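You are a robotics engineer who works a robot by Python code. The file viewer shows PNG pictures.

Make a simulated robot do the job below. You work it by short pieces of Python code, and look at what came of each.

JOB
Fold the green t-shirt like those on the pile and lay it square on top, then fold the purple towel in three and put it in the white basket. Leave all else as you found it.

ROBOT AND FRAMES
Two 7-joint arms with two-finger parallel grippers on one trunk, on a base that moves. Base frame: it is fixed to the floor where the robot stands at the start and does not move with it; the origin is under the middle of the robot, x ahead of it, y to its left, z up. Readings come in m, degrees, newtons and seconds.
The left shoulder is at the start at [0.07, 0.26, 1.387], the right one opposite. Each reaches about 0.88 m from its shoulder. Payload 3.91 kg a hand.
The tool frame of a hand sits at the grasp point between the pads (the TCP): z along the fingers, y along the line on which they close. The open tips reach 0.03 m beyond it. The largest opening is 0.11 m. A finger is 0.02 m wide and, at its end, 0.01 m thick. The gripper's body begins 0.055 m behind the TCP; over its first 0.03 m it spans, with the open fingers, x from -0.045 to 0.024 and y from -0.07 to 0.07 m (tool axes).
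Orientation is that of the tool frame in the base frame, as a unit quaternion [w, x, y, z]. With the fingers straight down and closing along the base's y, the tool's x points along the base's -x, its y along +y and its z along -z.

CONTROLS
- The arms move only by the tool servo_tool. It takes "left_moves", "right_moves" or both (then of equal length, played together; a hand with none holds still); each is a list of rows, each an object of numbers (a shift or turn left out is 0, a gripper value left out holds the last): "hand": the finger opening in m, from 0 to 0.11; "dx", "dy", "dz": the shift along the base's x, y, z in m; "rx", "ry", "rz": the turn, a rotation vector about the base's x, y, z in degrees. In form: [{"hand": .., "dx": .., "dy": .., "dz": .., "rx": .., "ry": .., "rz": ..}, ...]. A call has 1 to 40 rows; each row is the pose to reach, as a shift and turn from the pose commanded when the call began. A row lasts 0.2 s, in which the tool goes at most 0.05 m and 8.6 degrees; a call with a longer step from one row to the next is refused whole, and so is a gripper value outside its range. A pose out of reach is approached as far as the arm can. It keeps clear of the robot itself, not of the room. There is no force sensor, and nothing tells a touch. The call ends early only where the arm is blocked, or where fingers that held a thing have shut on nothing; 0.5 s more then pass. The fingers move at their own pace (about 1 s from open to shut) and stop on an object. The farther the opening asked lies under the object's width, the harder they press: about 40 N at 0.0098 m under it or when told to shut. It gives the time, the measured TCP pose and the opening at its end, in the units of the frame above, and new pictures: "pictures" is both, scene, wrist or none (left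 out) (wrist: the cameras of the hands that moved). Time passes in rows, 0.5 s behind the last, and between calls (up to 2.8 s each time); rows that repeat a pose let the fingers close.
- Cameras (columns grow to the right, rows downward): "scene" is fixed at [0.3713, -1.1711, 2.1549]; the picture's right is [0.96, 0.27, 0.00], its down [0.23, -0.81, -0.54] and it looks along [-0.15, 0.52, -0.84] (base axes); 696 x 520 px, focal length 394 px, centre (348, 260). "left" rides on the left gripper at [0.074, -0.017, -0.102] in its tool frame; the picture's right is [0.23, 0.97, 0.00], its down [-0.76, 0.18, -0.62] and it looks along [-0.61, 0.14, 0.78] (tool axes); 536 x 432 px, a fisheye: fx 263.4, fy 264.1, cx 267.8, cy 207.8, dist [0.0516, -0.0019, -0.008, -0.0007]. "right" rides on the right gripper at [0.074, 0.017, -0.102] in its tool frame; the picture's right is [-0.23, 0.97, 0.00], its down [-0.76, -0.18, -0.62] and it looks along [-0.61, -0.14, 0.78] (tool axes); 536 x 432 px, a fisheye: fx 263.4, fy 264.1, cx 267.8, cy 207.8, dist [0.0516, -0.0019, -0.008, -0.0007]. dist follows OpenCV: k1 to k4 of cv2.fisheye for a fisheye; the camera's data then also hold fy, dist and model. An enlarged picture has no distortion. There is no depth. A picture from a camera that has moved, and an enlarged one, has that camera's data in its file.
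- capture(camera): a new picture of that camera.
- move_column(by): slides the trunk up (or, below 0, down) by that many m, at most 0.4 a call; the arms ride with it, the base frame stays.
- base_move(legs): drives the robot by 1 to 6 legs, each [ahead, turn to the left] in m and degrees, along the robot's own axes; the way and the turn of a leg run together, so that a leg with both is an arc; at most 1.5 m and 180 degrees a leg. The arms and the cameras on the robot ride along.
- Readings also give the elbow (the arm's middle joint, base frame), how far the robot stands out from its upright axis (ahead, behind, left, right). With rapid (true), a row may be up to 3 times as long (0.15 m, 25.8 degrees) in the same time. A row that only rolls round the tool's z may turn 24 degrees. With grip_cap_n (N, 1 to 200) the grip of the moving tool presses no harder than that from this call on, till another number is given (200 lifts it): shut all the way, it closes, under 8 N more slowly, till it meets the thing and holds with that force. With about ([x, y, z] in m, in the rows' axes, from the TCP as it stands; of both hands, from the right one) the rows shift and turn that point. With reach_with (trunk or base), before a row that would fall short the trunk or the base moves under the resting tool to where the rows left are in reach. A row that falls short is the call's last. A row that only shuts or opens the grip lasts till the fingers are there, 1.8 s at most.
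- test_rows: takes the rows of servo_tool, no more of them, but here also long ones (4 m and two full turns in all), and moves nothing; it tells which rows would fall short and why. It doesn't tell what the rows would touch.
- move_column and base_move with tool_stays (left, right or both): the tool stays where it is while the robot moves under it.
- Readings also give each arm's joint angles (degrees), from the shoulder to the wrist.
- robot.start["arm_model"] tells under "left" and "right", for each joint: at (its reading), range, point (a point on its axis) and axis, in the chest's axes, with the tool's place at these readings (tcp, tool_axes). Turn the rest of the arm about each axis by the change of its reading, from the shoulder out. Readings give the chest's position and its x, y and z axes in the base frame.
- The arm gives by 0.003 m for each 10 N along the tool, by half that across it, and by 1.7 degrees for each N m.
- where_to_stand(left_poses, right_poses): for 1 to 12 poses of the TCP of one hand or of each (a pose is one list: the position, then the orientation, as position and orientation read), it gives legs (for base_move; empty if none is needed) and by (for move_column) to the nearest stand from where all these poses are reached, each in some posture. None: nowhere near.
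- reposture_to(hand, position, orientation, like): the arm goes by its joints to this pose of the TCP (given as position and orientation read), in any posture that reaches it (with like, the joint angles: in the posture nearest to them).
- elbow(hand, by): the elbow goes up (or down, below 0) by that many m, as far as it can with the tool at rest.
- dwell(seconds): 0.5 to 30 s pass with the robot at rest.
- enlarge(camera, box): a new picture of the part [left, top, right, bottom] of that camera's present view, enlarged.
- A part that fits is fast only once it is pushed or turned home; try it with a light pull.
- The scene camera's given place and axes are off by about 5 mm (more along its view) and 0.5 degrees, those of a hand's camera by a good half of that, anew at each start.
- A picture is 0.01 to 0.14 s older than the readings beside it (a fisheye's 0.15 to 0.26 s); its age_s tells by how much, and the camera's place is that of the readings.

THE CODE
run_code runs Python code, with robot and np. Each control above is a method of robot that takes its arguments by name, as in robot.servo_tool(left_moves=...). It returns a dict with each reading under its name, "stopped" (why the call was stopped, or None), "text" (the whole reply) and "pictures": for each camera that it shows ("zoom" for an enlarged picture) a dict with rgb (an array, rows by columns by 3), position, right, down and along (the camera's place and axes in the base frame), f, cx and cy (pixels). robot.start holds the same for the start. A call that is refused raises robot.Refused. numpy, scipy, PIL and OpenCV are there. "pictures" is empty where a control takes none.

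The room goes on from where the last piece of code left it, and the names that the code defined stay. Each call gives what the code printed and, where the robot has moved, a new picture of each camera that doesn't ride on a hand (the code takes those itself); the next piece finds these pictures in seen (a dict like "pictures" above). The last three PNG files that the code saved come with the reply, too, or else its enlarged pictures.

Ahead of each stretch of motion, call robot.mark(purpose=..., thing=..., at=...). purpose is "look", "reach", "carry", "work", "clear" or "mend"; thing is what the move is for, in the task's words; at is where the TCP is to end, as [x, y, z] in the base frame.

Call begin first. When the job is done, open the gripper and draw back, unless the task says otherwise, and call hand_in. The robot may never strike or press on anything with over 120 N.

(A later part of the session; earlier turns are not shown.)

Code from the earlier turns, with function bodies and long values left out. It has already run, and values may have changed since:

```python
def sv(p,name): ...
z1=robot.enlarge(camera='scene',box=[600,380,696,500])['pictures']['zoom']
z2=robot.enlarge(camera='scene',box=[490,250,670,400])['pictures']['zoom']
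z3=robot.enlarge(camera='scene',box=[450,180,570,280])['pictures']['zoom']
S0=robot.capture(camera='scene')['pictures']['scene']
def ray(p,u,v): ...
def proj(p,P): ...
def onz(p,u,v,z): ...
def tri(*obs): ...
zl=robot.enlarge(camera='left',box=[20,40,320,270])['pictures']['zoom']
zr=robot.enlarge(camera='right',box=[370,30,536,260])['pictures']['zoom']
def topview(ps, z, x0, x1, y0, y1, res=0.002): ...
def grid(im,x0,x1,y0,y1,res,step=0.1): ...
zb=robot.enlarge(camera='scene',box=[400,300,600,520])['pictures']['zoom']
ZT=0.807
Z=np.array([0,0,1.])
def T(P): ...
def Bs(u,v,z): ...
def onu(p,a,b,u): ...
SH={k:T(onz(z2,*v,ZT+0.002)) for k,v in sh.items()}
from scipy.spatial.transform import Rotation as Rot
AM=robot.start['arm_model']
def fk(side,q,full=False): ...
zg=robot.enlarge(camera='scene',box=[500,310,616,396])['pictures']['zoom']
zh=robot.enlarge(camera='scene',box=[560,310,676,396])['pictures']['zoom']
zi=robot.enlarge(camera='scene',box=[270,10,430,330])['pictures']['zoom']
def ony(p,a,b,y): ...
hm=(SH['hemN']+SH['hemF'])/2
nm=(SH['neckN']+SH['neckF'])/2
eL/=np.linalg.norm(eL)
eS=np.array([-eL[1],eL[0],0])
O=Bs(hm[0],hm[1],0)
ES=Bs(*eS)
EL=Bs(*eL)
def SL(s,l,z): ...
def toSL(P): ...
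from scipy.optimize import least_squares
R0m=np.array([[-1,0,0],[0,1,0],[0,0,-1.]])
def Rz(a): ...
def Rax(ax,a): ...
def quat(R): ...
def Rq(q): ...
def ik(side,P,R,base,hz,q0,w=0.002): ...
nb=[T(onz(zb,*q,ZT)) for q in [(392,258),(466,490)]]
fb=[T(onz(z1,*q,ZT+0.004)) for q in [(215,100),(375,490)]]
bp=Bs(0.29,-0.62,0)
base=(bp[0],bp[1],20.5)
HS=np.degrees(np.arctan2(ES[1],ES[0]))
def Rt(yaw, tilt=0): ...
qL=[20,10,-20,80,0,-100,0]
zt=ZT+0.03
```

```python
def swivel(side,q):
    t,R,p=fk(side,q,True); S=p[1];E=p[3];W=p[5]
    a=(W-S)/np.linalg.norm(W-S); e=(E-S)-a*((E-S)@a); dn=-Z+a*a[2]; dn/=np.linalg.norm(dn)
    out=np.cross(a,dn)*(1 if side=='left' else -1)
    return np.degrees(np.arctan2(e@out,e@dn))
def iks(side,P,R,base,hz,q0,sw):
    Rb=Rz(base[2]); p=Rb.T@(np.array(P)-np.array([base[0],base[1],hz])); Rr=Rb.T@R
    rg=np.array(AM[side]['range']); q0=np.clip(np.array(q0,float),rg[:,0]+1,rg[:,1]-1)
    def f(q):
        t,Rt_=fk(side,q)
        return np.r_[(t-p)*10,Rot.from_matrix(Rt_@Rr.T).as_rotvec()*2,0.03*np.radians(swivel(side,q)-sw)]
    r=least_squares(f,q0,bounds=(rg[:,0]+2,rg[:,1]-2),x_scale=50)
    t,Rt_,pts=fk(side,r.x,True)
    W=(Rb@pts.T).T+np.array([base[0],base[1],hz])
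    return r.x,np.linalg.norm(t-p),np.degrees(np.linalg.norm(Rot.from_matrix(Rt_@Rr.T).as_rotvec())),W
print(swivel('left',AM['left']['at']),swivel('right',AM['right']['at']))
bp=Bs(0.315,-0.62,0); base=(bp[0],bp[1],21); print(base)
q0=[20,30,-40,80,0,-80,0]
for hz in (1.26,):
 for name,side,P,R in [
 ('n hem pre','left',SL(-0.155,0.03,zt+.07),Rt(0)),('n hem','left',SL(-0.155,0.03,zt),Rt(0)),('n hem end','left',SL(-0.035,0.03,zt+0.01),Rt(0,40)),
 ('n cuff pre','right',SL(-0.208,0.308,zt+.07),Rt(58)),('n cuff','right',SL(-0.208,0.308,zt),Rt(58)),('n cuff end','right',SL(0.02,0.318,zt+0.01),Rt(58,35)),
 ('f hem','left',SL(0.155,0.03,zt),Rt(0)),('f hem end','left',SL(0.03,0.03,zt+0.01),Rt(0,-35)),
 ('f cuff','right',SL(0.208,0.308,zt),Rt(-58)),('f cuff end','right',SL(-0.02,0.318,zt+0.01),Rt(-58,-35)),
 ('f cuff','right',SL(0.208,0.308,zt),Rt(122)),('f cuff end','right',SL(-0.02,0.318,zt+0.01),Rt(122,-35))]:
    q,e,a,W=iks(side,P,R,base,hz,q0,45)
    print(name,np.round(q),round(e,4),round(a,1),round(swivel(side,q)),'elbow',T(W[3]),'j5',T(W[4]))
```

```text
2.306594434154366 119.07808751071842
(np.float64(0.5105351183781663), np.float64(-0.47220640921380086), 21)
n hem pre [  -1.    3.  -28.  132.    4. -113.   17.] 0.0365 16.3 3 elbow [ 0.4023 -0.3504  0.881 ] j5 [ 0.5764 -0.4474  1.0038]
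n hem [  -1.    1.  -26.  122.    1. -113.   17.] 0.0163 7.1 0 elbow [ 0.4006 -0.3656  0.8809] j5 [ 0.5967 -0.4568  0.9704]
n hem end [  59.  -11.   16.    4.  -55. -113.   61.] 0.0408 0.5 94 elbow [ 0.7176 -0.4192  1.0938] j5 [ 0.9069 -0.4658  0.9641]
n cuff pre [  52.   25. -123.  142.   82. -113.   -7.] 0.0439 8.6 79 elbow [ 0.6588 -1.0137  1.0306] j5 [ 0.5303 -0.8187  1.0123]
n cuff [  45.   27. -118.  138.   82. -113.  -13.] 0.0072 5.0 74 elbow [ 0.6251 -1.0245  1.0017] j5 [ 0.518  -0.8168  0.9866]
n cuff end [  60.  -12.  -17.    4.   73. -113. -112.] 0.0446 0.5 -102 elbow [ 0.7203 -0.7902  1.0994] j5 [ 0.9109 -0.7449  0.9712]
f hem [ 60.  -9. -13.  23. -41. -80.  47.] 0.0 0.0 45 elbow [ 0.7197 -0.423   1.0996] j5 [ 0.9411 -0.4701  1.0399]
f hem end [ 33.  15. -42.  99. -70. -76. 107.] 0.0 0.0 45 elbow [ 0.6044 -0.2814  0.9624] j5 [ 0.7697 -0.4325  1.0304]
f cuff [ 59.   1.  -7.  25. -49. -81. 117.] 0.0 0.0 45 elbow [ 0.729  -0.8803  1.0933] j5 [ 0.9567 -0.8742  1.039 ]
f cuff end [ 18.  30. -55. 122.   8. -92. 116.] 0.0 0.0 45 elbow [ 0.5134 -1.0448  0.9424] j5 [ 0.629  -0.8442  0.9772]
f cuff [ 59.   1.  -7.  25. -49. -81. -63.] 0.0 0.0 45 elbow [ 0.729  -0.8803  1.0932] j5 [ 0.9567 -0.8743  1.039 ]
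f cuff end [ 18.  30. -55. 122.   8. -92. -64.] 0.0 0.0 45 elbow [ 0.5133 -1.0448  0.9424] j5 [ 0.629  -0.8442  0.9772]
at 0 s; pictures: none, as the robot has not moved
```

```python
from scipy.spatial.transform import Slerp
ST={k:v for k,v in robot.start.items()}
CMD={s:(np.array(ST[s+'_position']),Rq(ST[s+'_orientation'])) for s in('left','right')}
def upd(r,show=True):
    global ST
    ST=r
    if r.get('stopped'): print('STOPPED',r['stopped'])
    if show:
        for s in('left','right'):
            print(s,'SL',toSL(r[s+'_position']),'T',T(r[s+'_position']),'w',r[s+'_grip_width'],'q',r[s+'_joint angles'],'elbow',T(r[s+'_elbow']))
        b=r['robot x, y, heading']; print('base',b,T([b[0],b[1],0])[:2],'chest z',r['chest position'][2],'t',r['time_s'])
    return r
def cur(s): return np.array(ST[s+'_position']),Rq(ST[s+'_orientation'])
def rows(s,path,start=None):
    P0,R0=start if start is not None else cur(s); out=[]
    for P,R,h in path:
        d=np.array(P)-P0; rv=np.degrees(Rot.from_matrix(R@R0.T).as_rotvec())
        o=dict(dx=float(d[0]),dy=float(d[1]),dz=float(d[2]),rx=float(rv[0]),ry=float(rv[1]),rz=float(rv[2]))
        if h is not None: o['hand']=float(h)
        out.append(o)
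    return out
def ease(n): t=np.arange(1,n+1)/n; return 0.5*t+0.5*(1-np.cos(np.pi*t))/2
def line(a,b,n,h=None,h0=None,lift=0):
    sl=Slerp([0,1],Rot.from_matrix([a[1],b[1]])); out=[]
    for t in ease(n):
        t=min(t,1.0)
        hh=None if h is None else (h if h0 is None else h0+(h-h0)*t)
        out.append((a[0]+(np.array(b[0])-a[0])*t+Z*lift*np.sin(np.pi*t),sl(t).as_matrix(),hh))
    return out
def go(L=None,R=None,show=True,test=False,**kw):
    a={}
    if L: a['left_moves']=rows('left',L)
    if R: a['right_moves']=rows('right',R)
    if test: return robot.test_rows(**a)['text']
    return upd(robot.servo_tool(**a,**kw),show)
# ready poses, relative to the final stand
Rb=Rz(base[2]); b0=np.array([base[0],base[1],0])
PLr=Rb.T@(SL(-0.155,0.03,0.925)-b0); RLr=Rb.T@Rt(0)
PRr=Rb.T@(SL(-0.208,0.308,0.925)-b0); RRr=Rb.T@Rt(58)
print(PLr,PRr)
for s,P,R in(('left',PLr,RLr),('right',PRr,RRr)):
    q,e,a,W=ik(s,P,R,(0,0,0),1.387,[0,4,-23,111,-7,-99,0]); print(s,np.round(q),e,a,W[3],swivel(s,q))
qRr=q
print(go(L=line(cur('left'),(PLr,RLr),6,0.034),test=True))
```

```text
[0.3649 0.1218 0.925 ] [ 0.2748 -0.1465  0.925 ]
left [  -0.    0.  -25.  115.   -0. -114.   17.] 0.002002094275007645 0.8258524077977055 [0.0973 0.2474 1.0086] -0.0077179463697698205
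right [ -12.    7.  -28.  129.    0. -114.  -21.] 0.0007521338708888488 0.3288893186373125 [ 0.0166 -0.2895  1.0124] 0.03902824506319185
left hand would fall short: row 3, 4, 5, 6 (row 3: the arm would meet the robot's body; short by 0.012 m and 1.0 degrees; another posture of the arm reaches the last pose; with reach_with the robot looks for a place from which the rows are in reach)
at 0 s; pictures: scene
```

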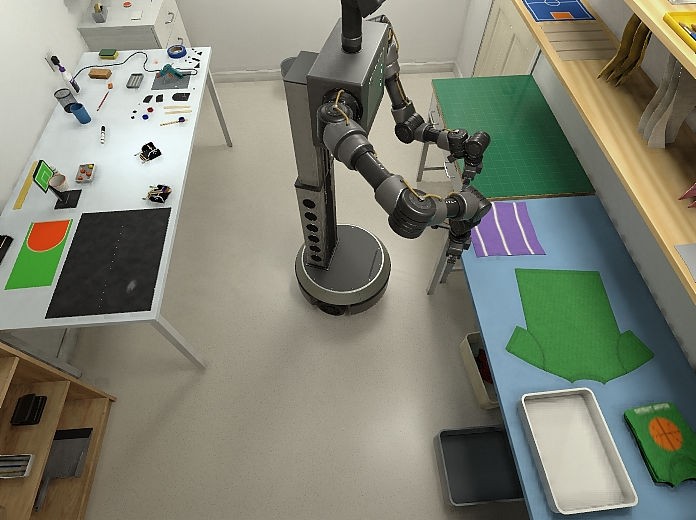

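```python
for x,y,z,yaw in [(0.365,0.122,0.90,-8),(0.365,0.122,0.86,-8),(0.365,0.122,0.837,-8),(0.42,0.122,0.925,-8),(0.42,0.122,0.90,-8),(0.365,0.122,0.925,-98),(0.365,0.2,0.925,-8)]:
    print(x,y,z,yaw,go(L=line(cur('left'),(np.array([x,y,z]),Rz(yaw)@R0m),16,0.034),test=True)[:260])
for x,y,z,yaw in [(0.275,-0.146,0.925,50),(0.275,-0.146,0.837,50),(0.33,-0.146,0.90,50),(0.33,-0.2,0.90,50)]:
    print(x,y,z,yaw,go(R=line(cur('right'),(np.array([x,y,z]),Rz(yaw)@R0m),16,0.034),test=True)[:260])
```

```text
0.365 0.122 0.9 -8 every row is in reach
0.365 0.122 0.86 -8 every row is in reach
0.365 0.122 0.837 -8 every row is in reach
0.42 0.122 0.925 -8 left hand would fall short: row 7, 8, 9, 10, 11, 12, 13, 14, 15, 16 (row 7: the arm would meet the robot's body; short by 0.008 m and 1.0 degrees; another posture of the arm reaches the last pose; with reach_with the robot looks for a place from which the rows
0.42 0.122 0.9 -8 every row is in reach
0.365 0.122 0.925 -98 left hand would fall short: row 1, 2, 3, 4, 5, 6, 7, 8, 9, 10, 11, 12, 13, 14, 15, 16 (row 1: the arm would meet the robot's body; short by 0.005 m and 3.0 degrees; another posture of the arm reaches the last pose; with reach_with the robot looks for a place f
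0.365 0.2 0.925 -8 left hand would fall short: row 5, 6, 7, 8, 9, 10, 11, 12, 13, 14, 15, 16 (row 5: the arm would meet the robot's body; short by 0.014 m and 1.0 degrees; another posture of the arm reaches the last pose; with reach_with the robot looks for a place from which th
0.275 -0.146 0.925 50 every row is in reach
0.275 -0.146 0.837 50 every row is in reach
0.33 -0.146 0.9 50 every row is in reach
0.33 -0.2 0.9 50 every row is in reach
at 0 s; pictures: scene
```

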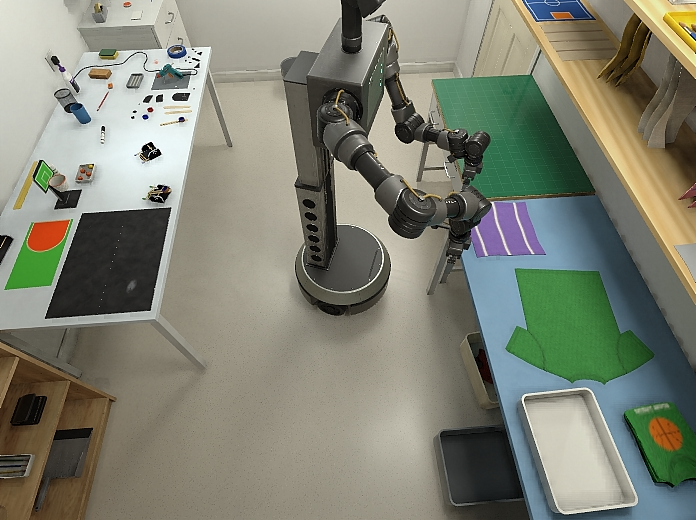

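```python
def ikall(side,P,R,base,hz,sws=range(-20,161,10)):
    """closed-form-ish: for each swivel solve; returns dict sw->(q,W)"""
    Rb=Rz(base[2]); p=Rb.T@(np.array(P)-np.array([base[0],base[1],hz])); Rr=Rb.T@R
    res={}; q=np.array([20,5,-20,70,0,-90,0.])
    for sw in sws:
        def f(q):
            t,Rt_=fk(side,q)
            return np.r_[(t-p)*10,Rot.from_matrix(Rt_@Rr.T).as_rotvec()*2,0.5*np.radians((swivel(side,q)-sw+180)%360-180)]
        r=least_squares(f,q,x_scale=50,max_nfev=60)
        if r.cost<1e-5:
            q=r.x.copy(); qq=(q+180)%360-180
            rg=np.array(AM[side]['range']); rg[5]=[-110,110]; rg[4]=[-82,82]; rg[3,0]=8
            if np.all(qq>rg[:,0])&np.all(qq<rg[:,1]):
                pts=fk(side,qq,True)[2]; res[sw]=(qq,(Rb@pts.T).T+np.array([base[0],base[1],hz]))
    return res
poses=[('n hem','left',SL(-0.155,0.03,zt),Rt(0)),('n hem mid','left',SL(-0.095,0.03,zt+0.05),Rt(0,15)),('n hem end','left',SL(-0.035,0.03,zt+0.01),Rt(0,35)),
 ('n cuff','right',SL(-0.208,0.308,zt),Rt(58)),('n cuff mid','right',SL(-0.09,0.318,zt+0.08),Rt(58,15)),('n cuff end','right',SL(0.02,0.318,zt+0.01),Rt(58,30)),
 ('f hem','left',SL(0.155,0.03,zt),Rt(0)),('f hem end','left',SL(0.03,0.03,zt+0.01),Rt(0,-35)),
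 ('f cuff','right',SL(0.208,0.308,zt),Rt(-58)),('f cuff end','right',SL(-0.02,0.318,zt+0.01),Rt(-58,-35))]
for hz in (1.387,1.32,1.25):
    print('trunk',hz)
    for name,side,P,R in poses:
        r=ikall(side,P,R,base,hz); print('  ',name,list(r))
```

```text
trunk 1.387
   n hem [90, 100, 110, 120, 130]
   n hem mid []
   n hem end [-20, 10, 20, 30, 40, 50, 60, 70, 80, 90]
   n cuff [-20, -10, 0, 10, 20, 30]
   n cuff mid []
   n cuff end [40, 50, 60, 70, 80, 90]
   f hem []
   f hem end [-20, -10, 0, 10, 20, 30, 40, 50, 60, 70, 80, 90, 100, 110, 120, 130, 140]
   f cuff []
   f cuff end [-20, -10, 0, 10, 20, 30, 40, 50, 60, 70, 80, 100, 110, 120, 130, 140]
trunk 1.32
   n hem []
   n hem mid []
   n hem end []
   n cuff []
   n cuff mid []
   n cuff end []
   f hem []
   f hem end [-20, -10, 0, 10, 20, 30, 40, 50, 60, 70, 80, 90, 100, 110, 120, 130, 140]
   f cuff [-20, -10, 0, 10, 20, 30, 40, 50, 60, 70, 80, 90, 100, 110, 120]
   f cuff end [-20, -10, 0, 10, 20, 30, 40, 50, 70, 80, 90, 100, 110, 120, 130, 140]
trunk 1.25
   n hem []
   n hem mid []
   n hem end []
   n cuff []
   n cuff mid []
   n cuff end []
   f hem [-20, -10, 0, 10, 20, 30, 40, 50, 60, 70, 80, 90, 100, 110]
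   f hem end [-20, -10, 0, 10, 20, 30, 40, 50, 60, 70, 80, 90, 100, 110, 120, 130]
   f cuff [-20, -10, 0, 10, 20, 30, 40, 50, 60, 70, 80, 90, 100, 110, 120]
   f cuff end [140, 150]
at 0 s; pictures: none, as the robot has not moved
```

```python
def axes0(side):
    m=AM[side]; R=np.eye(3); out=[]
    for i in range(7):
        a=np.array(m['axis'][i]); a=a/np.linalg.norm(a); out.append(R@a)
        R=R@Rot.from_rotvec(a*np.radians(0-m['at'][i])).as_matrix()
    return np.round(np.array(out))
AX={s:axes0(s) for s in('left','right')}; print(AX)
def rr(a,t):
    a=np.asarray(a,float);K=np.array([[0,-a[2],a[1]],[a[2],0,-a[0]],[-a[1],a[0],0]])
    t=np.asarray(t)[...,None,None]; return np.eye(3)+np.sin(t)*K+(1-np.cos(t))*(K@K)
UA=np.array([0.031,0,-0.3784]); FA=np.array([-0.031,0,-0.232])
def ikx(side,P,R,base,hz,step=5,j6max=110):
    ax=AX[side]; Rb=Rz(base[2]); b=np.array([base[0],base[1],hz])
    p=Rb.T@(np.array(P)-b); R7=Rb.T@R@R0m.T
    S=np.array([0.0698,0.2602 if side=='left' else -0.2601,0]); W=p-R7@np.array([0,0,-0.19])
    t4=np.radians(np.linspace(0,150,301)); v=np.einsum('nji,j->ni',rr(ax[3],t4),UA)+FA  # S->J5 in forearm frame
    dist=np.linalg.norm(v,axis=1); i0=np.argmax(dist); t4=t4[i0:];v=v[i0:];dist=dist[i0:]
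    out=[]; t6=np.radians(np.linspace(-j6max,j6max,221))
    for j7 in np.arange(-170,171,step):
        R6=R7@rr(ax[6],-np.radians(j7)); R5=R6@rr(ax[5],-t6)
        J=W-R5@np.array([0,0,-0.0776]); D=J-S; dd=np.linalg.norm(D,axis=1)
        a5=R5@ax[4]; g=np.einsum('ni,ni->n',a5,D)-np.interp(-dd,-dist,v@ax[4]); ok=(dd<dist[0])&(dd>dist[-1])
        for i in np.nonzero((g[:-1]*g[1:]<0)&ok[:-1]&ok[1:])[0]:
            j6=t6[i]+(t6[i+1]-t6[i])*g[i]/(g[i]-g[i+1]); R5i=R6@rr(ax[5],-j6); Ji=W-R5i@np.array([0,0,-0.0776]); Di=Ji-S
            j4=np.interp(-np.linalg.norm(Di),-dist,t4); vi=rr(ax[3],j4).T@UA+FA; d5=R5i.T@Di; a=ax[4]
            x1=d5-a*(d5@a); x2=vi-a*(vi@a); j5=np.arctan2(np.cross(x1,x2)@a,x1@x2)
            R4=R5i@rr(a,-j5); R3=R4@rr(ax[3],-j4)
            e=Rot.from_matrix(R3).as_euler('YXZ'); j1=e[0]*ax[0][1]; j2=e[1]*ax[1][0]; j3=e[2]*ax[2][2]
            q=np.degrees([j1,j2,j3,j4,j5,j6,np.radians(j7)]); rg=np.array(AM[side]['range'])
            if np.all(q>rg[:,0]+1)&np.all(q<rg[:,1]-1):
                E=S+R3@UA
                out.append(dict(q=q,sw=swivel(side,q),E=Rb@E+b,J=Rb@Ji+b,W=Rb@W+b))
    return sorted(out,key=lambda o:o['sw'])
def rng(r):
    if not r: return 'none'
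    s=[round(o['sw']) for o in r]; segs=[[s[0],s[0]]]
    for x in s[1:]:
        if x-segs[-1][1]>22: segs.append([x,x])
        else: segs[-1][1]=x
    return segs
r=ikx('left',AM['left']['tcp'],R0m,(0,0,0),0,j6max=115); print([np.round(o['q']) for o in r if abs(o['sw'])<6])
for ub in (0.315,0.25):
  bp_=Bs(ub,-0.62,0)
  for hz in (1.42,1.387,1.32,1.25):
    print('u',ub,'trunk',hz,[(name,rng(ikx(side,P,R,(bp_[0],bp_[1],21),hz))) for name,side,P,R in poses])
```

```text
{'left': array([[ 0., -1.,  0.],
       [ 1.,  0.,  0.],
       [-0.,  0.,  1.],
       [ 0., -1.,  0.],
       [ 1.,  0.,  0.],
       [ 0., -1.,  0.],
       [-0.,  0.,  1.]]), 'right': array([[ 0., -1.,  0.],
       [-1., -0., -0.],
       [ 0., -0., -1.],
       [ 0., -1.,  0.],
       [-1., -0., -0.],
       [-0., -1.,  0.],
       [ 0., -0., -1.]])}
[array([  23.,  -13.,  -12.,   85.,  -20., -112.,   35.]), array([  23.,  -12.,  -15.,   85.,  -12., -112.,   30.]), array([  24.,  -10.,  -19.,   86.,   -3., -111.,   25.]), array([  24.,   -9.,  -23.,   86.,    5., -111.,   20.]), array([  25.,   -8.,  -27.,   85.,   13., -112.,   15.]), array([  26.,   -6.,  -31.,   85.,   22., -112.,   10.])]
u 0.315 trunk 1.42 [('n hem', [[-4, 4], [76, 134]]), ('n hem mid', [[107, 142]]), ('n hem end', [[-32, 13]]), ('n cuff', [[-14, 15], [76, 132]]), ('n cuff mid', [[100, 138]]), ('n cuff end', [[-74, -74], [-40, 42]]), ('f hem', 'none'), ('f hem end', [[-32, 135]]), ('f cuff', 'none'), ('f cuff end', [[-34, 140]])]
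u 0.315 trunk 1.387 [('n hem', [[-20, 20], [92, 127]]), ('n hem mid', [[107, 145]]), ('n hem end', [[-51, -51], [-28, 28]]), ('n cuff', [[-29, 33], [88, 133]]), ('n cuff mid', [[117, 143]]), ('n cuff end', [[-176, -176], [-153, -153], [-61, -61], [-35, -23], [15, 32], [171, 175]]), ('f hem', 'none'), ('f hem end', [[-32, 138]]), ('f cuff', 'none'), ('f cuff end', [[-33, 139]])]
u 0.315 trunk 1.32 [('n hem', 'none'), ('n hem mid', [[111, 137]]), ('n hem end', 'none'), ('n cuff', [[128, 128]]), ('n cuff mid', [[106, 145]]), ('n cuff end', [[-160, -159], [145, 156]]), ('f hem', 'none'), ('f hem end', [[-28, 142]]), ('f cuff', [[-58, -58], [-27, 39]]), ('f cuff end', [[-31, 149]])]
u 0.315 trunk 1.25 [('n hem', [[145, 145]]), ('n hem mid', [[124, 124]]), ('n hem end', [[156, 161]]), ('n cuff', 'none'), ('n cuff mid', [[126, 126]]), ('n cuff end', [[133, 152]]), ('f hem', [[-59, 45]]), ('f hem end', [[-22, 131]]), ('f cuff', [[-177, -169], [-56, 47], [76, 76], [153, 179]]), ('f cuff end', [[4, 76], [142, 142]])]
u 0.25 trunk 1.42 [('n hem', [[-21, 19], [53, 140]]), ('n hem mid', [[-7, 2], [109, 152]]), ('n hem end', 'none'), ('n cuff', [[-9, 9], [79, 130]]), ('n cuff mid', [[108, 144]]), ('n cuff end', 'none'), ('f hem', 'none'), ('f hem end', [[-33, 137]]), ('f cuff', 'none'), ('f cuff end', [[-32, 140]])]
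u 0.25 trunk 1.387 [('n hem', [[-10, 9], [86, 143]]), ('n hem mid', [[113, 148]]), ('n hem end', 'none'), ('n cuff', [[-23, 23], [95, 132]]), ('n cuff mid', [[109, 148]]), ('n cuff end', 'none'), ('f hem', 'none'), ('f hem end', [[-29, 140]]), ('f cuff', 'none'), ('f cuff end', [[-32, 141]])]
u 0.25 trunk 1.32 [('n hem', [[107, 132]]), ('n hem mid', [[114, 148]]), ('n hem end', [[-18, 9]]), ('n cuff', [[119, 138]]), ('n cuff mid', [[116, 141]]), ('n cuff end', [[-37, -37], [36, 36]]), ('f hem', 'none'), ('f hem end', [[-28, 140]]), ('f cuff', 'none'), ('f cuff end', [[-29, 143]])]
u 0.25 trunk 1.25 [('n hem', [[109, 109]]), ('n hem mid', [[123, 150]]), ('n hem end', 'none'), ('n cuff', 'none'), ('n cuff mid', [[115, 144]]), ('n cuff end', 'none'), ('f hem', 'none'), ('f hem end', [[-24, 148]]), ('f cuff', 'none'), ('f cuff end', [[15, 46], [112, 147]])]
at 0 s; pictures: none, as the robot has not moved
```

```python
robot.mark(purpose='reach',thing='green t-shirt',at=list(map(float,SL(-0.208,0.308,0.925))))
upd(robot.move_column(by=0.038),False)
sol=min(ikx('right',PRr,RRr,(0,0,0),1.425),key=lambda o:abs(o['sw']-8)); print(np.round(sol['q']),sol['sw'])
t=go(L=line(cur('left'),(PLr,RLr),6,0.034),test=True); print(t)
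if 'every row' in t:
    go(L=line(cur('left'),(PLr,RLr),6,0.034),show=False)
    upd(robot.reposture_to(hand='right',position=list(map(float,PRr)),orientation=list(map(float,quat(RRr))),like=list(map(float,sol['q']))))
```

```text
[  -9.   14.  -39.  123.   17. -108.  -25.] 9.731256238035586
every row is in reach
Traceback (most recent call last):
  File "code17", line 8, in <module>
    upd(robot.reposture_to(hand='right',position=list(map(float,PRr)),orientation=list(map(float,quat(RRr))),like=list(map(float,sol['q']))))
        ~~~~~~~~~~~~~~~~~~^^^^^^^^^^^^^^^^^^^^^^^^^^^^^^^^^^^^^^^^^^^^^^^^^^^^^^^^^^^^^^^^^^^^^^^^^^^^^^^^^^^^^^^^^^^^^^^^^^^^^^^^^^^^^^^^^^
Refused: it found no way there; nothing moved
at 3 s; pictures: scene
```

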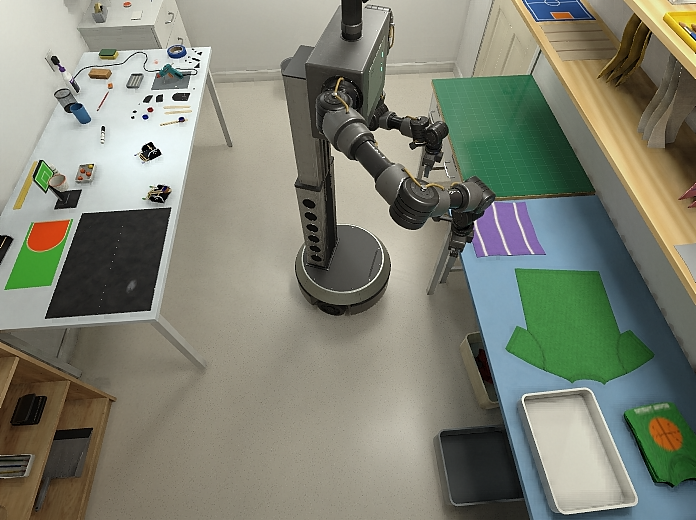

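```python
print(ST['right_joint angles'],ST['right_position'],ST['left_joint angles'],ST['left_position'],ST['chest position'])
qa=np.array(ST['right_joint angles'])
def trace(side,qa,qb,hz):
    for t in np.linspace(0,1,9):
        p,R=fk(side,qa+(qb-qa)*t); print(round(t,2),p+[0,0,hz],R[:,2])
trace('right',qa,sol['q'],1.425)
def rel(P,R): return Rb.T@(P-b0),Rb.T@R
for tl in (0,10,20,30):
    path=line(cur('right'),(PRr,RRr),9)+line((PRr,RRr),rel(SL(-0.208,0.308,zt),Rt(58)),3)+line(rel(SL(-0.191,0.318,zt),Rt(58)),rel(SL(0.02,0.318,zt+0.01),Rt(58,tl)),10,lift=0.075)
    print(tl,go(R=path,test=True)[:300])
```

```text
[87.2, 46.1, -108.1, 96.4, -70.3, -4.0, 140.0] [0.5079, -0.3583, 1.0536] [-1.6, -0.1, -23.8, 110.2, -3.2, -108.6, 19.1] [0.3642, 0.1224, 0.9258] [-0.0002, 0.0, 1.4249]
0.0 [ 0.5077 -0.358   1.0538] [-0.0026 -0.0002 -1.    ]
0.12 [ 0.5196 -0.2612  1.0095] [ 0.1674  0.1479 -0.9747]
0.25 [ 0.5162 -0.1694  0.9882] [ 0.3165  0.2996 -0.9   ]
0.38 [ 0.5049 -0.0998  0.9858] [ 0.4501  0.3882 -0.8042]
0.5 [ 0.4901 -0.0632  0.9902] [ 0.5585  0.3777 -0.7385]
0.62 [ 0.4683 -0.0604  0.9877] [ 0.6044  0.2764 -0.7472]
0.75 [ 0.4299 -0.0831  0.9714] [ 0.5369  0.1337 -0.833 ]
0.88 [ 0.3658 -0.1167  0.946 ] [ 0.3267  0.0203 -0.9449]
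1.0 [ 0.2748 -0.1465  0.9252] [ 0.0001 -0.0001 -1.    ]
0 every row is in reach
10 every row is in reach
20 every row is in reach
30 right hand would fall short: row 22 (row 22: joint 3 at its end (1 is at the shoulder); short by 0.011 m and 1.0 degrees; another posture of the arm reaches the last pose; with reach_with the robot looks for a place from which the rows are in reach)
at 3 s; pictures: scene
```

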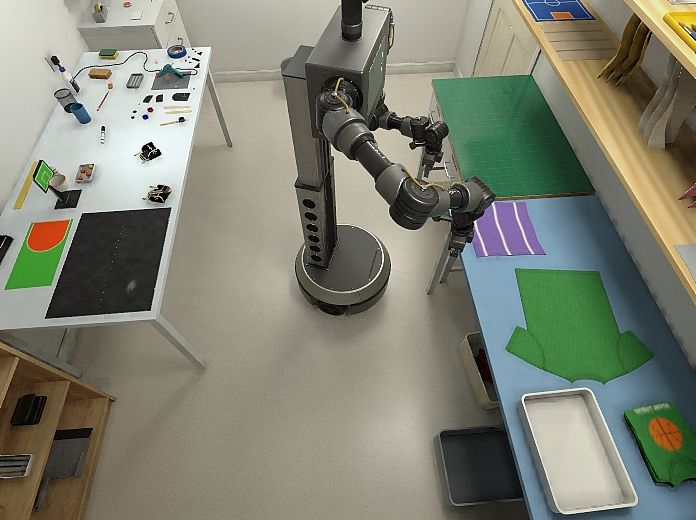

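```python
def dev(side,qa,qb):
    pa=fk(side,qa)[0];pb=fk(side,qb)[0];m=0;zs=9
    for t in np.linspace(0,1,21):
        p=fk(side,qa+(qb-qa)*t)[0]; d=pb-pa; k=np.clip((p-pa)@d/(d@d),0,1); m=max(m,np.linalg.norm(p-pa-k*d)); zs=min(zs,p[2]-min(pa[2],pb[2]))
    return round(m,3),round(zs,3)
for P in (PRr,PRr+[0,0,-0.02]):
  for o in ikx('right',P,RRr,(0,0,0),1.425):
    if o['sw']<60: print(P,np.round(o['q']),round(o['sw']),dev('right',qa,o['q']))
```

```text
[ 0.2748 -0.1465  0.925 ] [ -18.  -17.    4.  122.  -51. -109.  -10.] -31 (np.float64(0.287), np.float64(0.0))
[ 0.2748 -0.1465  0.925 ] [ -18.   -5.  -11.  123.  -28. -108.  -15.] -16 (np.float64(0.252), np.float64(0.0))
[ 0.2748 -0.1465  0.925 ] [ -15.    5.  -25.  123.   -5. -107.  -20.] -3 (np.float64(0.226), np.float64(0.0))
[ 0.2748 -0.1465  0.925 ] [  -9.   14.  -39.  123.   17. -108.  -25.] 10 (np.float64(0.208), np.float64(0.0))
[ 0.2748 -0.1465  0.925 ] [   0.   21.  -56.  122.   39. -109.  -30.] 23 (np.float64(0.197), np.float64(0.0))
[ 0.2748 -0.1465  0.905 ] [ -17.  -15.    3.  118.  -54. -106.   -5.] -28 (np.float64(0.275), np.float64(0.0))
[ 0.2748 -0.1465  0.905 ] [ -18.   -7.   -7.  119.  -37. -105.  -10.] -18 (np.float64(0.254), np.float64(0.0))
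[ 0.2748 -0.1465  0.905 ] [ -17.   -0.  -16.  119.  -20. -104.  -15.] -10 (np.float64(0.237), np.float64(0.0))
[ 0.2748 -0.1465  0.905 ] [ -15.    6.  -26.  119.   -4. -104.  -20.] -2 (np.float64(0.223), np.float64(0.0))
[ 0.2748 -0.1465  0.905 ] [ -11.   12.  -35.  119.   12. -104.  -25.] 6 (np.float64(0.212), np.float64(0.0))
[ 0.2748 -0.1465  0.905 ] [  -6.   17.  -46.  119.   28. -104.  -30.] 14 (np.float64(0.206), np.float64(0.0))
[ 0.2748 -0.1465  0.905 ] [  -0.   21.  -58.  119.   45. -105.  -35.] 23 (np.float64(0.202), np.float64(0.0))
[ 0.2748 -0.1465  0.905 ] [   9.   23.  -72.  118.   64. -107.  -40.] 34 (np.float64(0.2), np.float64(0.0))
at 3 s; pictures: none, as the robot has not moved
```

```python
done=False
for P in (PRr,PRr+[0.03,-0.01,0],PRr+[0.06,-0.02,0]):
    c=[o for o in ikx('right',P,RRr,(0,0,0),1.425,step=2) if 5<o['sw']<28]
    for o in sorted(c,key=lambda o:abs(o['sw']-18))[:3]:
        try:
            upd(robot.reposture_to(hand='right',position=list(map(float,P)),orientation=list(map(float,quat(RRr))),like=list(map(float,o['q'])))); done=True
            print(P,o['sw']); break
        except robot.Refused as e: print('refused',P,round(o['sw']),dev('right',qa,o['q']))
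    if done: break
if done:
    pre=Bs(0.235,-0.62,0); b=ST['robot x, y, heading']
    d=pre[:2]-np.array(b[:2]); h=np.degrees(np.arctan2(d[1],d[0]))
    upd(robot.base_move(legs=[[0,float(h-b[2])],[float(np.linalg.norm(d)),0],[0,float(21-h)]]))
```

```text
refused [ 0.2748 -0.1465  0.925 ] 18 (np.float64(0.2), np.float64(0.0))
refused [ 0.2748 -0.1465  0.925 ] 23 (np.float64(0.197), np.float64(0.0))
refused [ 0.2748 -0.1465  0.925 ] 12 (np.float64(0.205), np.float64(0.0))
refused [ 0.3048 -0.1565  0.925 ] 20 (np.float64(0.212), np.float64(0.0))
refused [ 0.3048 -0.1565  0.925 ] 15 (np.float64(0.216), np.float64(0.0))
refused [ 0.3048 -0.1565  0.925 ] 24 (np.float64(0.209), np.float64(0.0))
refused [ 0.3348 -0.1665  0.925 ] 18 (np.float64(0.226), np.float64(-0.0))
refused [ 0.3348 -0.1665  0.925 ] 15 (np.float64(0.229), np.float64(-0.0))
refused [ 0.3348 -0.1665  0.925 ] 11 (np.float64(0.233), np.float64(0.0))
at 3 s; pictures: scene
```

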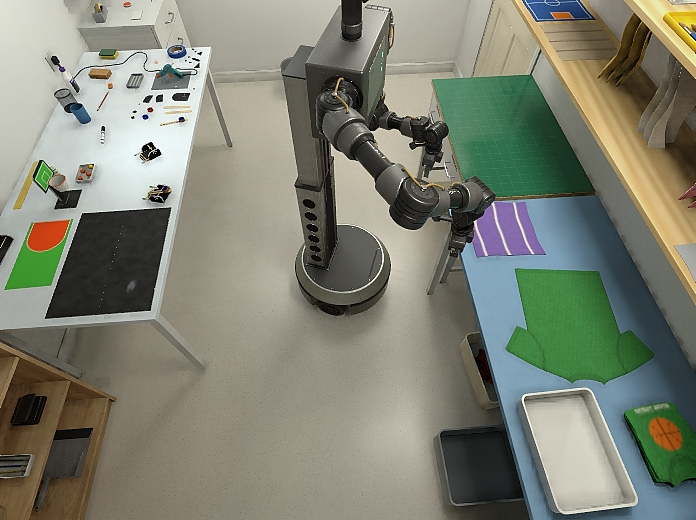

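```python
go(R=line(cur('right'),(PRr,RRr),10,0.04))
pre=Bs(0.235,-0.62,0); b=ST['robot x, y, heading']
d=pre[:2]-np.array(b[:2]); h=np.degrees(np.arctan2(d[1],d[0]))
r=upd(robot.base_move(legs=[[0,float(h-b[2])],[float(np.linalg.norm(d)),0],[0,float(21-h)]]))
print(r['stands out'])
def cam(c,name=None):
    p=robot.capture(camera=c)['pictures'][c]
    if name: sv(p,name)
    return p
def zoom(c,box,name=None):
    p=robot.enlarge(camera=c,box=[int(x) for x in box])['pictures']['zoom']
    if name: sv(p,name)
    return p
L1=cam('left','l1.png');R1=cam('right','r1.png')
zb2=zoom('scene',[380,300,560,480],'zb2.png')
```

```text
left SL [-0.506  -0.4124  0.926 ] T [ 0.3845 -0.0115  0.926 ] w 0.0339 q [-1.6, -0.1, -23.8, 109.9, -3.1, -108.6, 19.0] elbow [0.1682 0.2011 1.047 ]
right SL [-0.6551 -0.171   0.9251] T [ 0.2068 -0.2327  0.9251] w 0.04 q [64.8, 16.5, -119.1, 121.1, -70.6, -39.4, 143.9] elbow [ 0.2558 -0.4582  1.254 ]
base [0.0024, -0.0008, 0.1] [ 0.002  -0.0016] chest z 1.4258 t 5.1
left SL [-0.2299  0.0207  0.9262] T [ 0.6052 -0.4754  0.9262] w 0.0339 q [-1.7, -0.2, -23.7, 110.1, -3.1, -108.6, 18.9] elbow [ 0.3257 -0.3561  1.047 ]
right SL [-0.2796  0.2998  0.9255] T [ 0.5215 -0.7462  0.9255] w 0.04 q [64.8, 16.5, -119.0, 121.1, -70.7, -39.1, 143.9] elbow [ 0.6497 -0.9387  1.255 ]
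base [0.4365, -0.484, 21.4] [ 0.2415 -0.6054] chest z 1.4258 t 14.1
[0.48, 0.28, 0.32, 0.42]
at 14 s; pictures: scene, l1.png, r1.png, zb2.png
```

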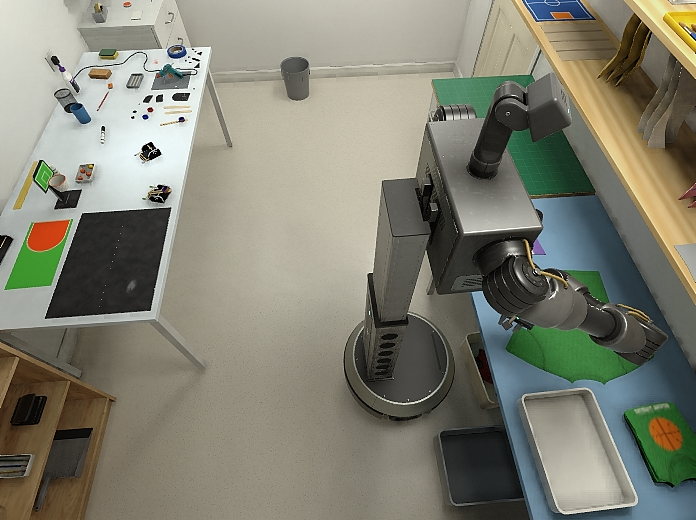

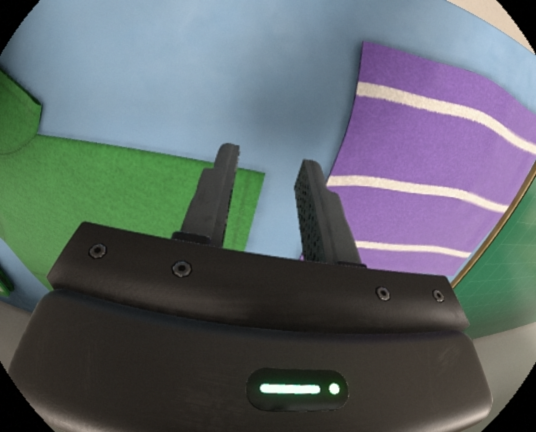

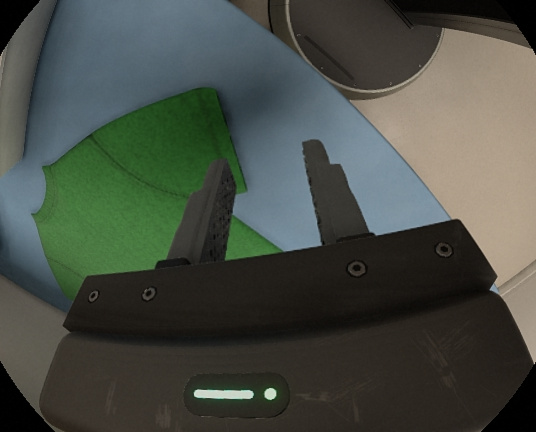

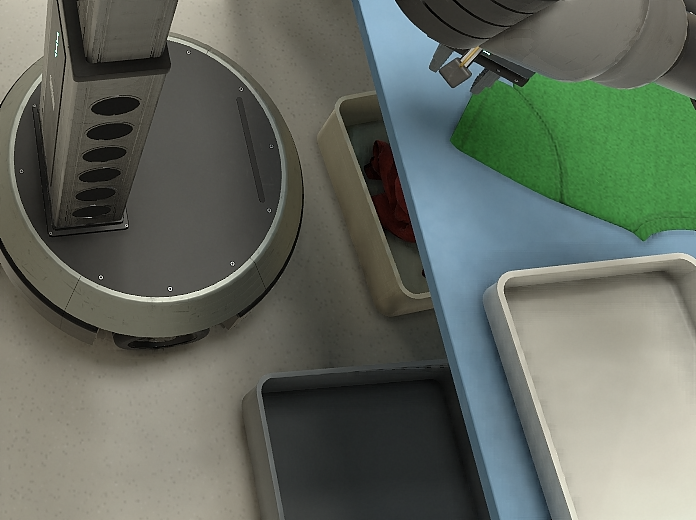

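```python
a1=zoom('left',[0,60,300,240],'a1.png')
a2=zoom('right',[20,60,280,260],'a2.png')
a3=zoom('left',[210,130,330,230],'a3.png')
for k in('hemN','pitN','cuffN_lo','cuffN_hi','neckN','neckF','shN'):
    P=Bs(*SH[k]); print(k,proj(a1,P),proj(a2,P),proj(a3,P))
```

```text
hemN [500.6403 350.5205] [628.1049 503.6789] [268.6098 275.763 ]
pitN [174.1199 281.3894] [449.5979 377.8106] [-1043.2776    -1.9903]
cuffN_lo [179.4938 239.2399] [494.6482 365.8208] [-1021.6865  -171.338 ]
cuffN_hi [-61.1355  83.043 ] [448.5109 227.5535] [-1988.4821  -798.903 ]
neckN [  0.9836 353.1453] [148.3844 321.9965] [-1738.9013   286.3091]
neckF [ 79.1712 429.4836] [117.8614 399.6836] [-1424.7607   593.0197]
shN [-25.9673 270.6913] [254.5612 281.0013] [-1847.1841   -44.9729]
at 14 s; pictures: a1.png, a2.png, a3.png
```

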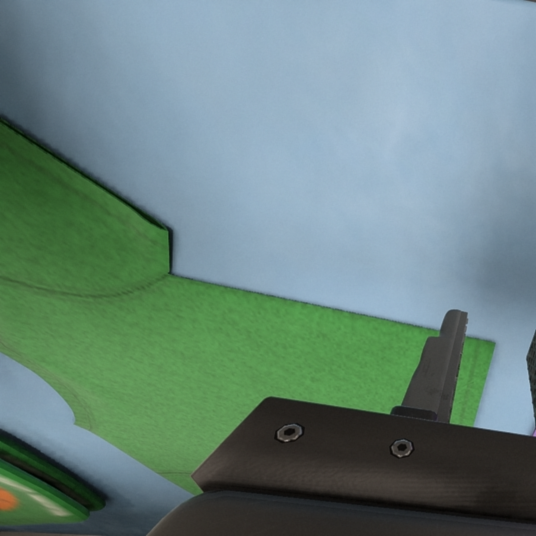

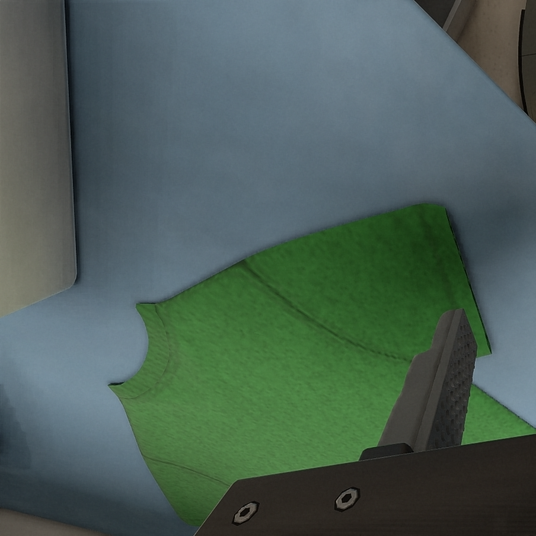

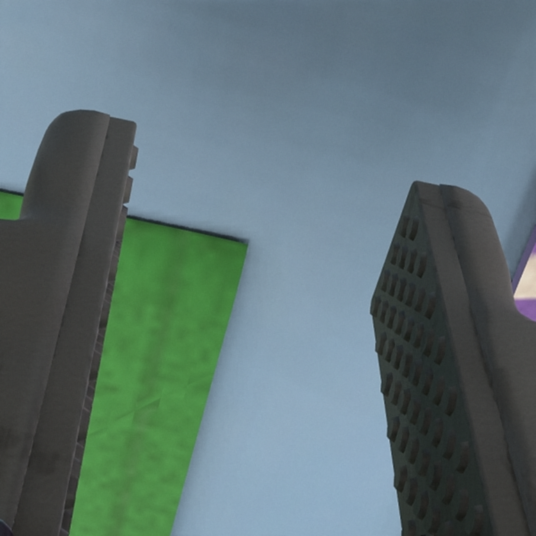

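```python
a4=zoom('right',[170,70,280,210],'a4.png')
a5=zoom('left',[0,70,90,160],'a5.png')
a6=zoom('left',[0,240,60,310],'a6.png')
print('cuff lo',tri((a1,168,231),(a2,490,353)))
print('neckF',tri((a1,76,425),(a2,108,384)))
for zz in (0.805,0.809,0.813):
    print(zz,'hemN',toSL(onz(a3,247,242,zz)),'pit',toSL(onz(a1,170,274,zz)),'lo',toSL(onz(a2,490,353,zz)),'hi',toSL(onz(a2,444,207,zz)),'nN',toSL(onz(a2,136,304,zz)),'nF',toSL(onz(a2,108,384,zz)),'sh',toSL(onz(a2,245,259,zz)))
```

```text
cuff lo (array([ 0.8091, -0.4599,  0.8047]), [0.0008438386923827463, 0.0008438386923827791])
neckF (array([ 1.116 , -0.6029,  0.7985]), [0.0016139968445692456, 0.0016139968445694302])
0.805 hemN [-0.1717  0.008   0.805 ] pit [-0.1716  0.2693  0.805 ] lo [-0.2077  0.2565  0.805 ] hi [-0.2667  0.3477  0.805 ] nN [-0.0601  0.4622  0.805 ] nF [0.0453 0.4618 0.805 ] sh [-0.1492  0.4196  0.805 ]
0.809 hemN [-0.1741  0.0085  0.809 ] pit [-0.1739  0.2652  0.809 ] lo [-0.21    0.2582  0.809 ] hi [-0.2679  0.3478  0.809 ] nN [-0.065   0.4602  0.809 ] nF [0.0386 0.4599 0.809 ] sh [-0.1525  0.4184  0.809 ]
0.813 hemN [-0.1764  0.009   0.813 ] pit [-0.1763  0.261   0.813 ] lo [-0.2122  0.26    0.813 ] hi [-0.2691  0.3479  0.813 ] nN [-0.0699  0.4583  0.813 ] nF [0.0318 0.4579 0.813 ] sh [-0.1558  0.4172  0.813 ]
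at 14 s; pictures: a4.png, a5.png, a6.png
```

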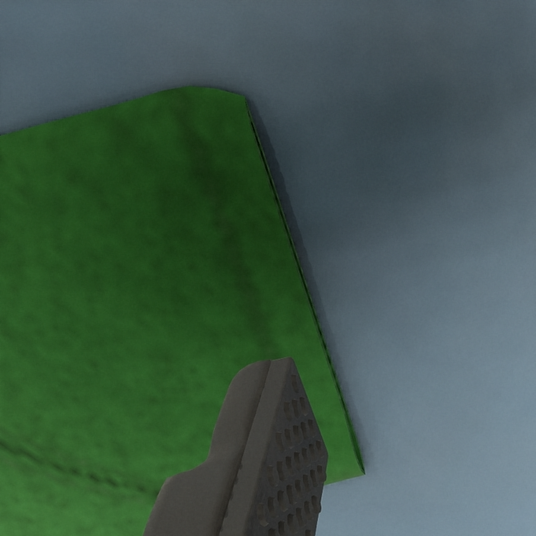

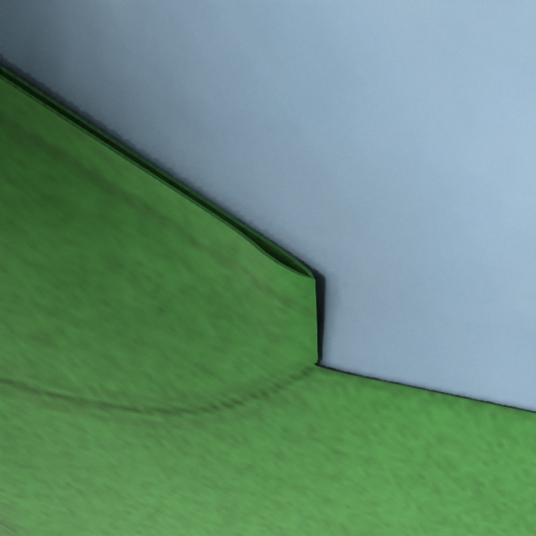

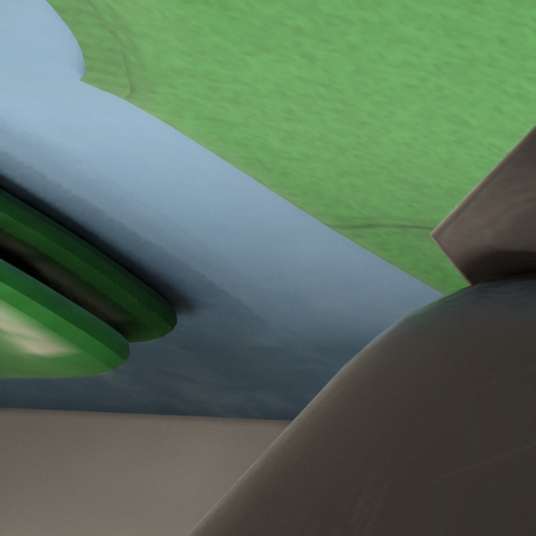

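```python
def tool(s,x,y,z,st=None):
    st=st or ST; return np.array(st[s+'_position'])+Rq(st[s+'_orientation'])@np.array([x,y,z])
for x in(0.01,-0.01):
    for y in(-1,1): print(x,y,proj(a3,tool('left',x,y*0.017,0.03)),proj(a4,tool('right',x,y*0.02,0.03)))
ST1=ST
print('base edge',[T(onz(zb2,*q,0.12)) for q in[(303,190),(262,300)]],'beige',[T(onz(zb2,*q,zz)) for q,zz in[((319,140),0),((378,312),0),((335,105),0.15),((400,290),0.15)]],'dark',[T(onz(zb2,*q,zz)) for q,zz in [((243,400),0),((260,380),0.15)]])
robot.mark(purpose='reach',thing='green t-shirt',at=list(map(float,SL(-0.21,0.315,0.925))))
upd(robot.base_move(legs=[[0.07,0]]))
L2=cam('left');R2=cam('right'); ST2=ST
b1=zoom('left',[0,30,300,240],'b1.png')
b2=zoom('right',[0,40,340,260],'b2.png')
b3=zoom('left',[210,90,330,190],'b3.png')
```

```text
0.01 -1 [138.9908 117.0994] [294.6107 359.5366]
0.01 1 [397.1458 172.923 ] [532.6626 308.5091]
-0.01 -1 [114.8776 250.2729] [330.2947 457.0235]
-0.01 1 [354.1074 297.8125] [551.0242 413.5304]
base edge [array([ 0.547 , -0.6309,  0.12  ]), array([ 0.434 , -0.8144,  0.12  ])] beige [array([ 0.6362, -0.5001,  0.    ]), array([ 0.6684, -0.827 ,  0.    ]), array([ 0.6331, -0.4864,  0.15  ]), array([ 0.6644, -0.8226,  0.15  ])] dark [array([ 0.3959, -0.953 ,  0.    ]), array([ 0.3979, -0.9445,  0.15  ])]
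left SL [-0.1612  0.0104  0.9266] T [ 0.6746 -0.4736  0.9266] w 0.0339 q [-1.7, -0.2, -23.7, 110.1, -3.1, -108.6, 18.9] elbow [ 0.3966 -0.3546  1.047 ]
right SL [-0.2108  0.2894  0.926 ] T [ 0.5911 -0.7444  0.926 ] w 0.04 q [64.8, 16.5, -119.0, 121.1, -70.7, -39.1, 143.9] elbow [ 0.7197 -0.9369  1.255 ]
base [0.506, -0.4602, 21.5] [ 0.3149 -0.6072] chest z 1.4258 t 15.7
at 16 s; pictures: scene, b1.png, b2.png, b3.png
```

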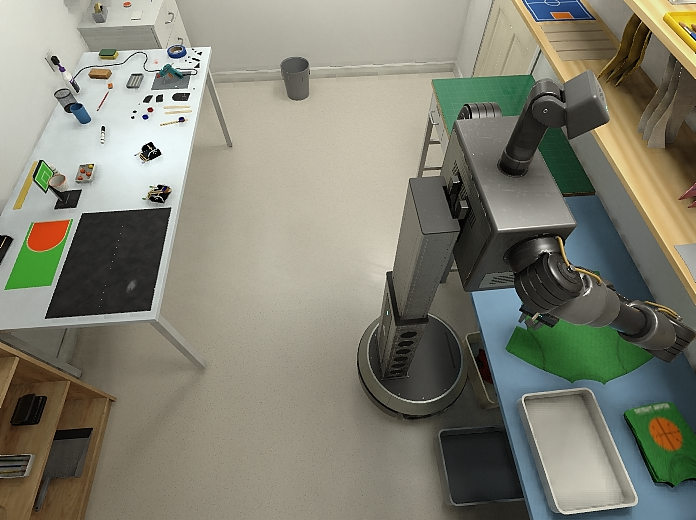

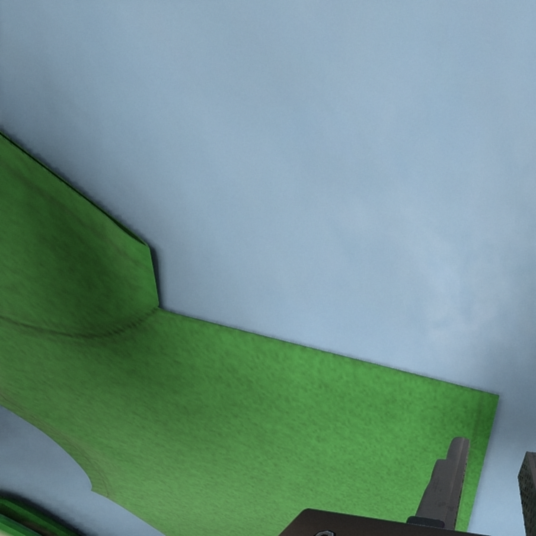

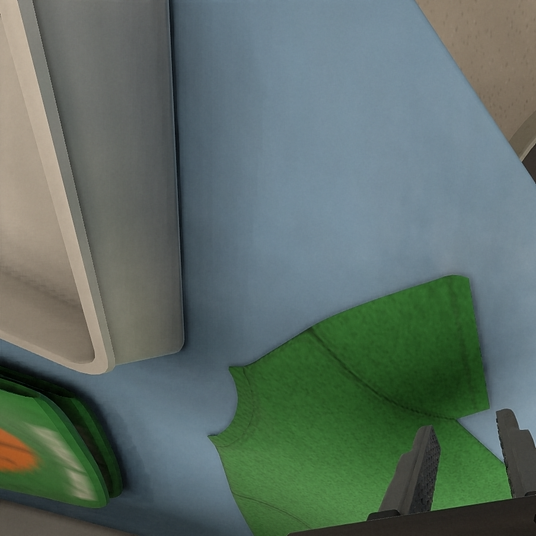

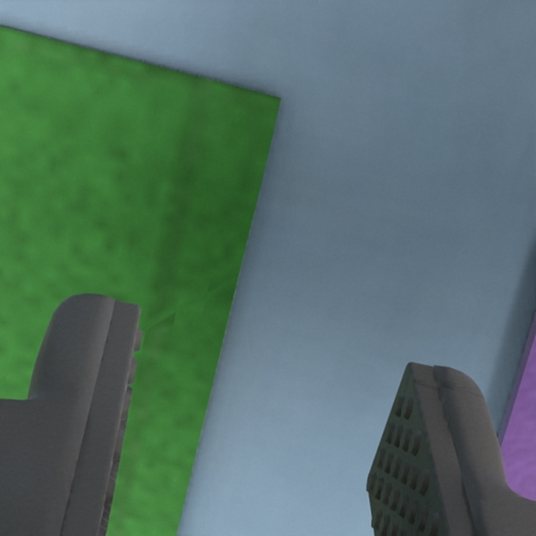

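```python
print('hemN',tri((a3,247,242),(b3,280,98)))
print('pit',tri((a1,170,274),(b1,159,307)),tri((a5,317,365),(b2,456,419)))
print('lo',tri((a4,364,473),(b2,489,408)),tri((a5,314,278),(b2,489,408)))
print('hi',tri((a4,245,97),(b2,469,278)))
print('nN',tri((a2,136,304),(b2,229,367)))
# bundle adjustment with mount errors
obs=[('hemN','L',1,a3,247,242),('hemN','L',2,b3,280,98),('hemN','S',0,z2,122,65),
('pit','L',1,a5,317,365),('pit','L',2,b1,159,307),('pit','R',2,b2,456,419),('pit','S',0,zg,162,122),
('lo','L',1,a5,314,278),('lo','L',2,b1,149,246),('lo','R',1,a4,364,473),('lo','R',2,b2,489,408),('lo','S',0,zg,101,96),
('hi','R',1,a4,245,97),('hi','R',2,b2,469,278),('hi','S',0,zg,32,235),
('nN','R',1,a2,136,304),('nN','R',2,b2,229,367),('nN','S',0,zg,433,445),
('nF','R',1,a2,108,384),('nF','R',2,b2,208,435),('nF','S',0,zg,628,452),('nF','L',1,a6,80,81),('nF','L',2,b1,92,490),
('sh','R',1,a2,245,259),('sh','R',2,b2,311,327),('sh','S',0,zg,263,362),
('t1','L',0,zl,162,317),('t1','S',0,z3,177,403),('t1','L',1,L1,364,41),
('t2','L',0,zl,464,283),('t2','R',0,zr,442,307),
('tc','L',0,zl,467,194),('tc','R',0,zr,471,235),
('t3','R',0,zr,383,474),('t3','S',0,z3,428,114),
('s1','L',0,zl,468,326),('s1','R',0,zr,430,345),('s3','R',0,zr,390,455),('s3','S',0,z3,369,118)]
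names=sorted({o[0] for o in obs}); 
X0={n:tri(*[(o[3],o[4],o[5]) for o in obs if o[0]==n])[0] for n in names}
STs={0:robot.start,1:ST1,2:ST2}
def corr(p,c,par,st=None,fr=None):
    d=dict(p); dt,dr=par[c]
    if c=='S': Rm=np.eye(3)
    else: Rm=Rq(st[{'L':'left','R':'right'}[c]+'_orientation'])
    Rr=Rot.from_rotvec(Rm@dr).as_matrix(); d['position']=np.array(p['position'])+Rm@dt
    for k in('right','down','along'): d[k]=Rr@np.array(p[k])
    if fr is not None: d['position']=d['position']+fr
    return d
def unpack(x):
    par={c:(x[6*i:6*i+3],x[6*i+3:6*i+6]) for i,c in enumerate('LRS')}
    fr={0:np.r_[x[18:20],0],1:np.r_[x[20:22],0],2:np.zeros(3)}
    X={n:x[22+3*i:25+3*i] for i,n in enumerate(names)}
    return par,fr,X
tips=[('L',1,a3,(0.01,-0.017,0.03),136,122),('L',1,a3,(0.01,0.017,0.03),415,181),('L',1,a3,(-0.01,0.017,0.03),371,313),('R',1,a4,(0.01,-0.02,0.03),291,357),('R',1,a4,(-0.01,-0.02,0.03),328,457)]
def res(x):
    par,fr,X=unpack(x); r=[]
    for n,c,f,p,a,b in obs:
        o,d=ray(corr(p,c,par,STs[f],None if c=='S' else fr[f]),a,b); v=X[n]-o; r+=list(np.cross(d,v/np.linalg.norm(v))/(0.0008 if c=='S' else 0.003))
    for c,f,p,t,a,b in tips:
        o,d=ray(corr(p,c,par,STs[f]),a,b); v=tool({'L':'left','R':'right'}[c],*t,st=STs[f])-o; r+=list(np.cross(d,v)/0.001)
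    for c in 'LR': r+=list(par[c][0]/0.002)+list(par[c][1]/0.004)
    r+=list(par['S'][0]/0.006)+list(par['S'][1]/0.008)+list(x[18:22]/0.001)
    zs=np.array([X[n][2] for n in('hemN','pit','lo','hi','nN','nF','sh')]); r+=list((zs-zs.mean())/0.0015)
    return np.array(r)
x0=np.r_[np.zeros(22),np.concatenate([X0[n] for n in names])]
sol=least_squares(res,x0,loss='soft_l1'); PAR,fr,X=unpack(sol.x); print(sol.cost,PAR,fr)
for n in names: print(n,toSL(X[n]))
```

```text
hemN (array([ 0.7797, -0.2133,  0.817 ]), [1.1998849147284754e-05, 1.1998849147354885e-05])
pit (array([ 0.8337, -0.4514,  0.8216]), [0.001037761369611957, 0.0010377613696119345]) (array([ 0.8434, -0.4663,  0.8036]), [0.0031523165655444408, 0.0031523165655446264])
lo (array([ 0.8002, -0.4679,  0.8208]), [0.00041467706316364154, 0.0004146770631635909]) (array([ 0.8052, -0.4596,  0.8062]), [0.0034637410057165247, 0.0034637410057163885])
hi (array([ 0.7662, -0.5634,  0.8217]), [0.0002044566322016052, 0.00020445663220165718])
nN (array([ 0.9888, -0.6257,  0.8131]), [0.0005064331663843684, 0.0005064331663842071])
18.108371574072116 {'L': (array([ 0.0004, -0.0012,  0.0012]), array([ 0.0011, -0.0006,  0.0077])), 'R': (array([-0.0018,  0.0005,  0.0028]), array([ 0.006 , -0.0005, -0.0005])), 'S': (array([-0.0014, -0.0063,  0.    ]), array([-0.0019,  0.0048, -0.0017]))} {0: array([-0.0004, -0.0008,  0.    ]), 1: array([-0.0029, -0.001 ,  0.    ]), 2: array([0., 0., 0.])}
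hemN [-0.1765  0.0109  0.8072]
hi [-0.2703  0.3463  0.8077]
lo [-0.2131  0.2566  0.8077]
nF [0.0417 0.46   0.8073]
nN [-0.0649  0.46    0.8073]
pit [-0.1785  0.2716  0.8067]
s1 [-0.3055 -0.3204  0.8095]
s3 [-0.1179 -0.3345  0.8107]
sh [-0.1524  0.418   0.8073]
t1 [-0.317  -0.0373  0.806 ]
t2 [-0.3462 -0.3175  0.8076]
t3 [-0.0647 -0.3438  0.8072]
tc [-0.4099 -0.3207  0.8021]
at 16 s; pictures: none, as the robot has not moved
```

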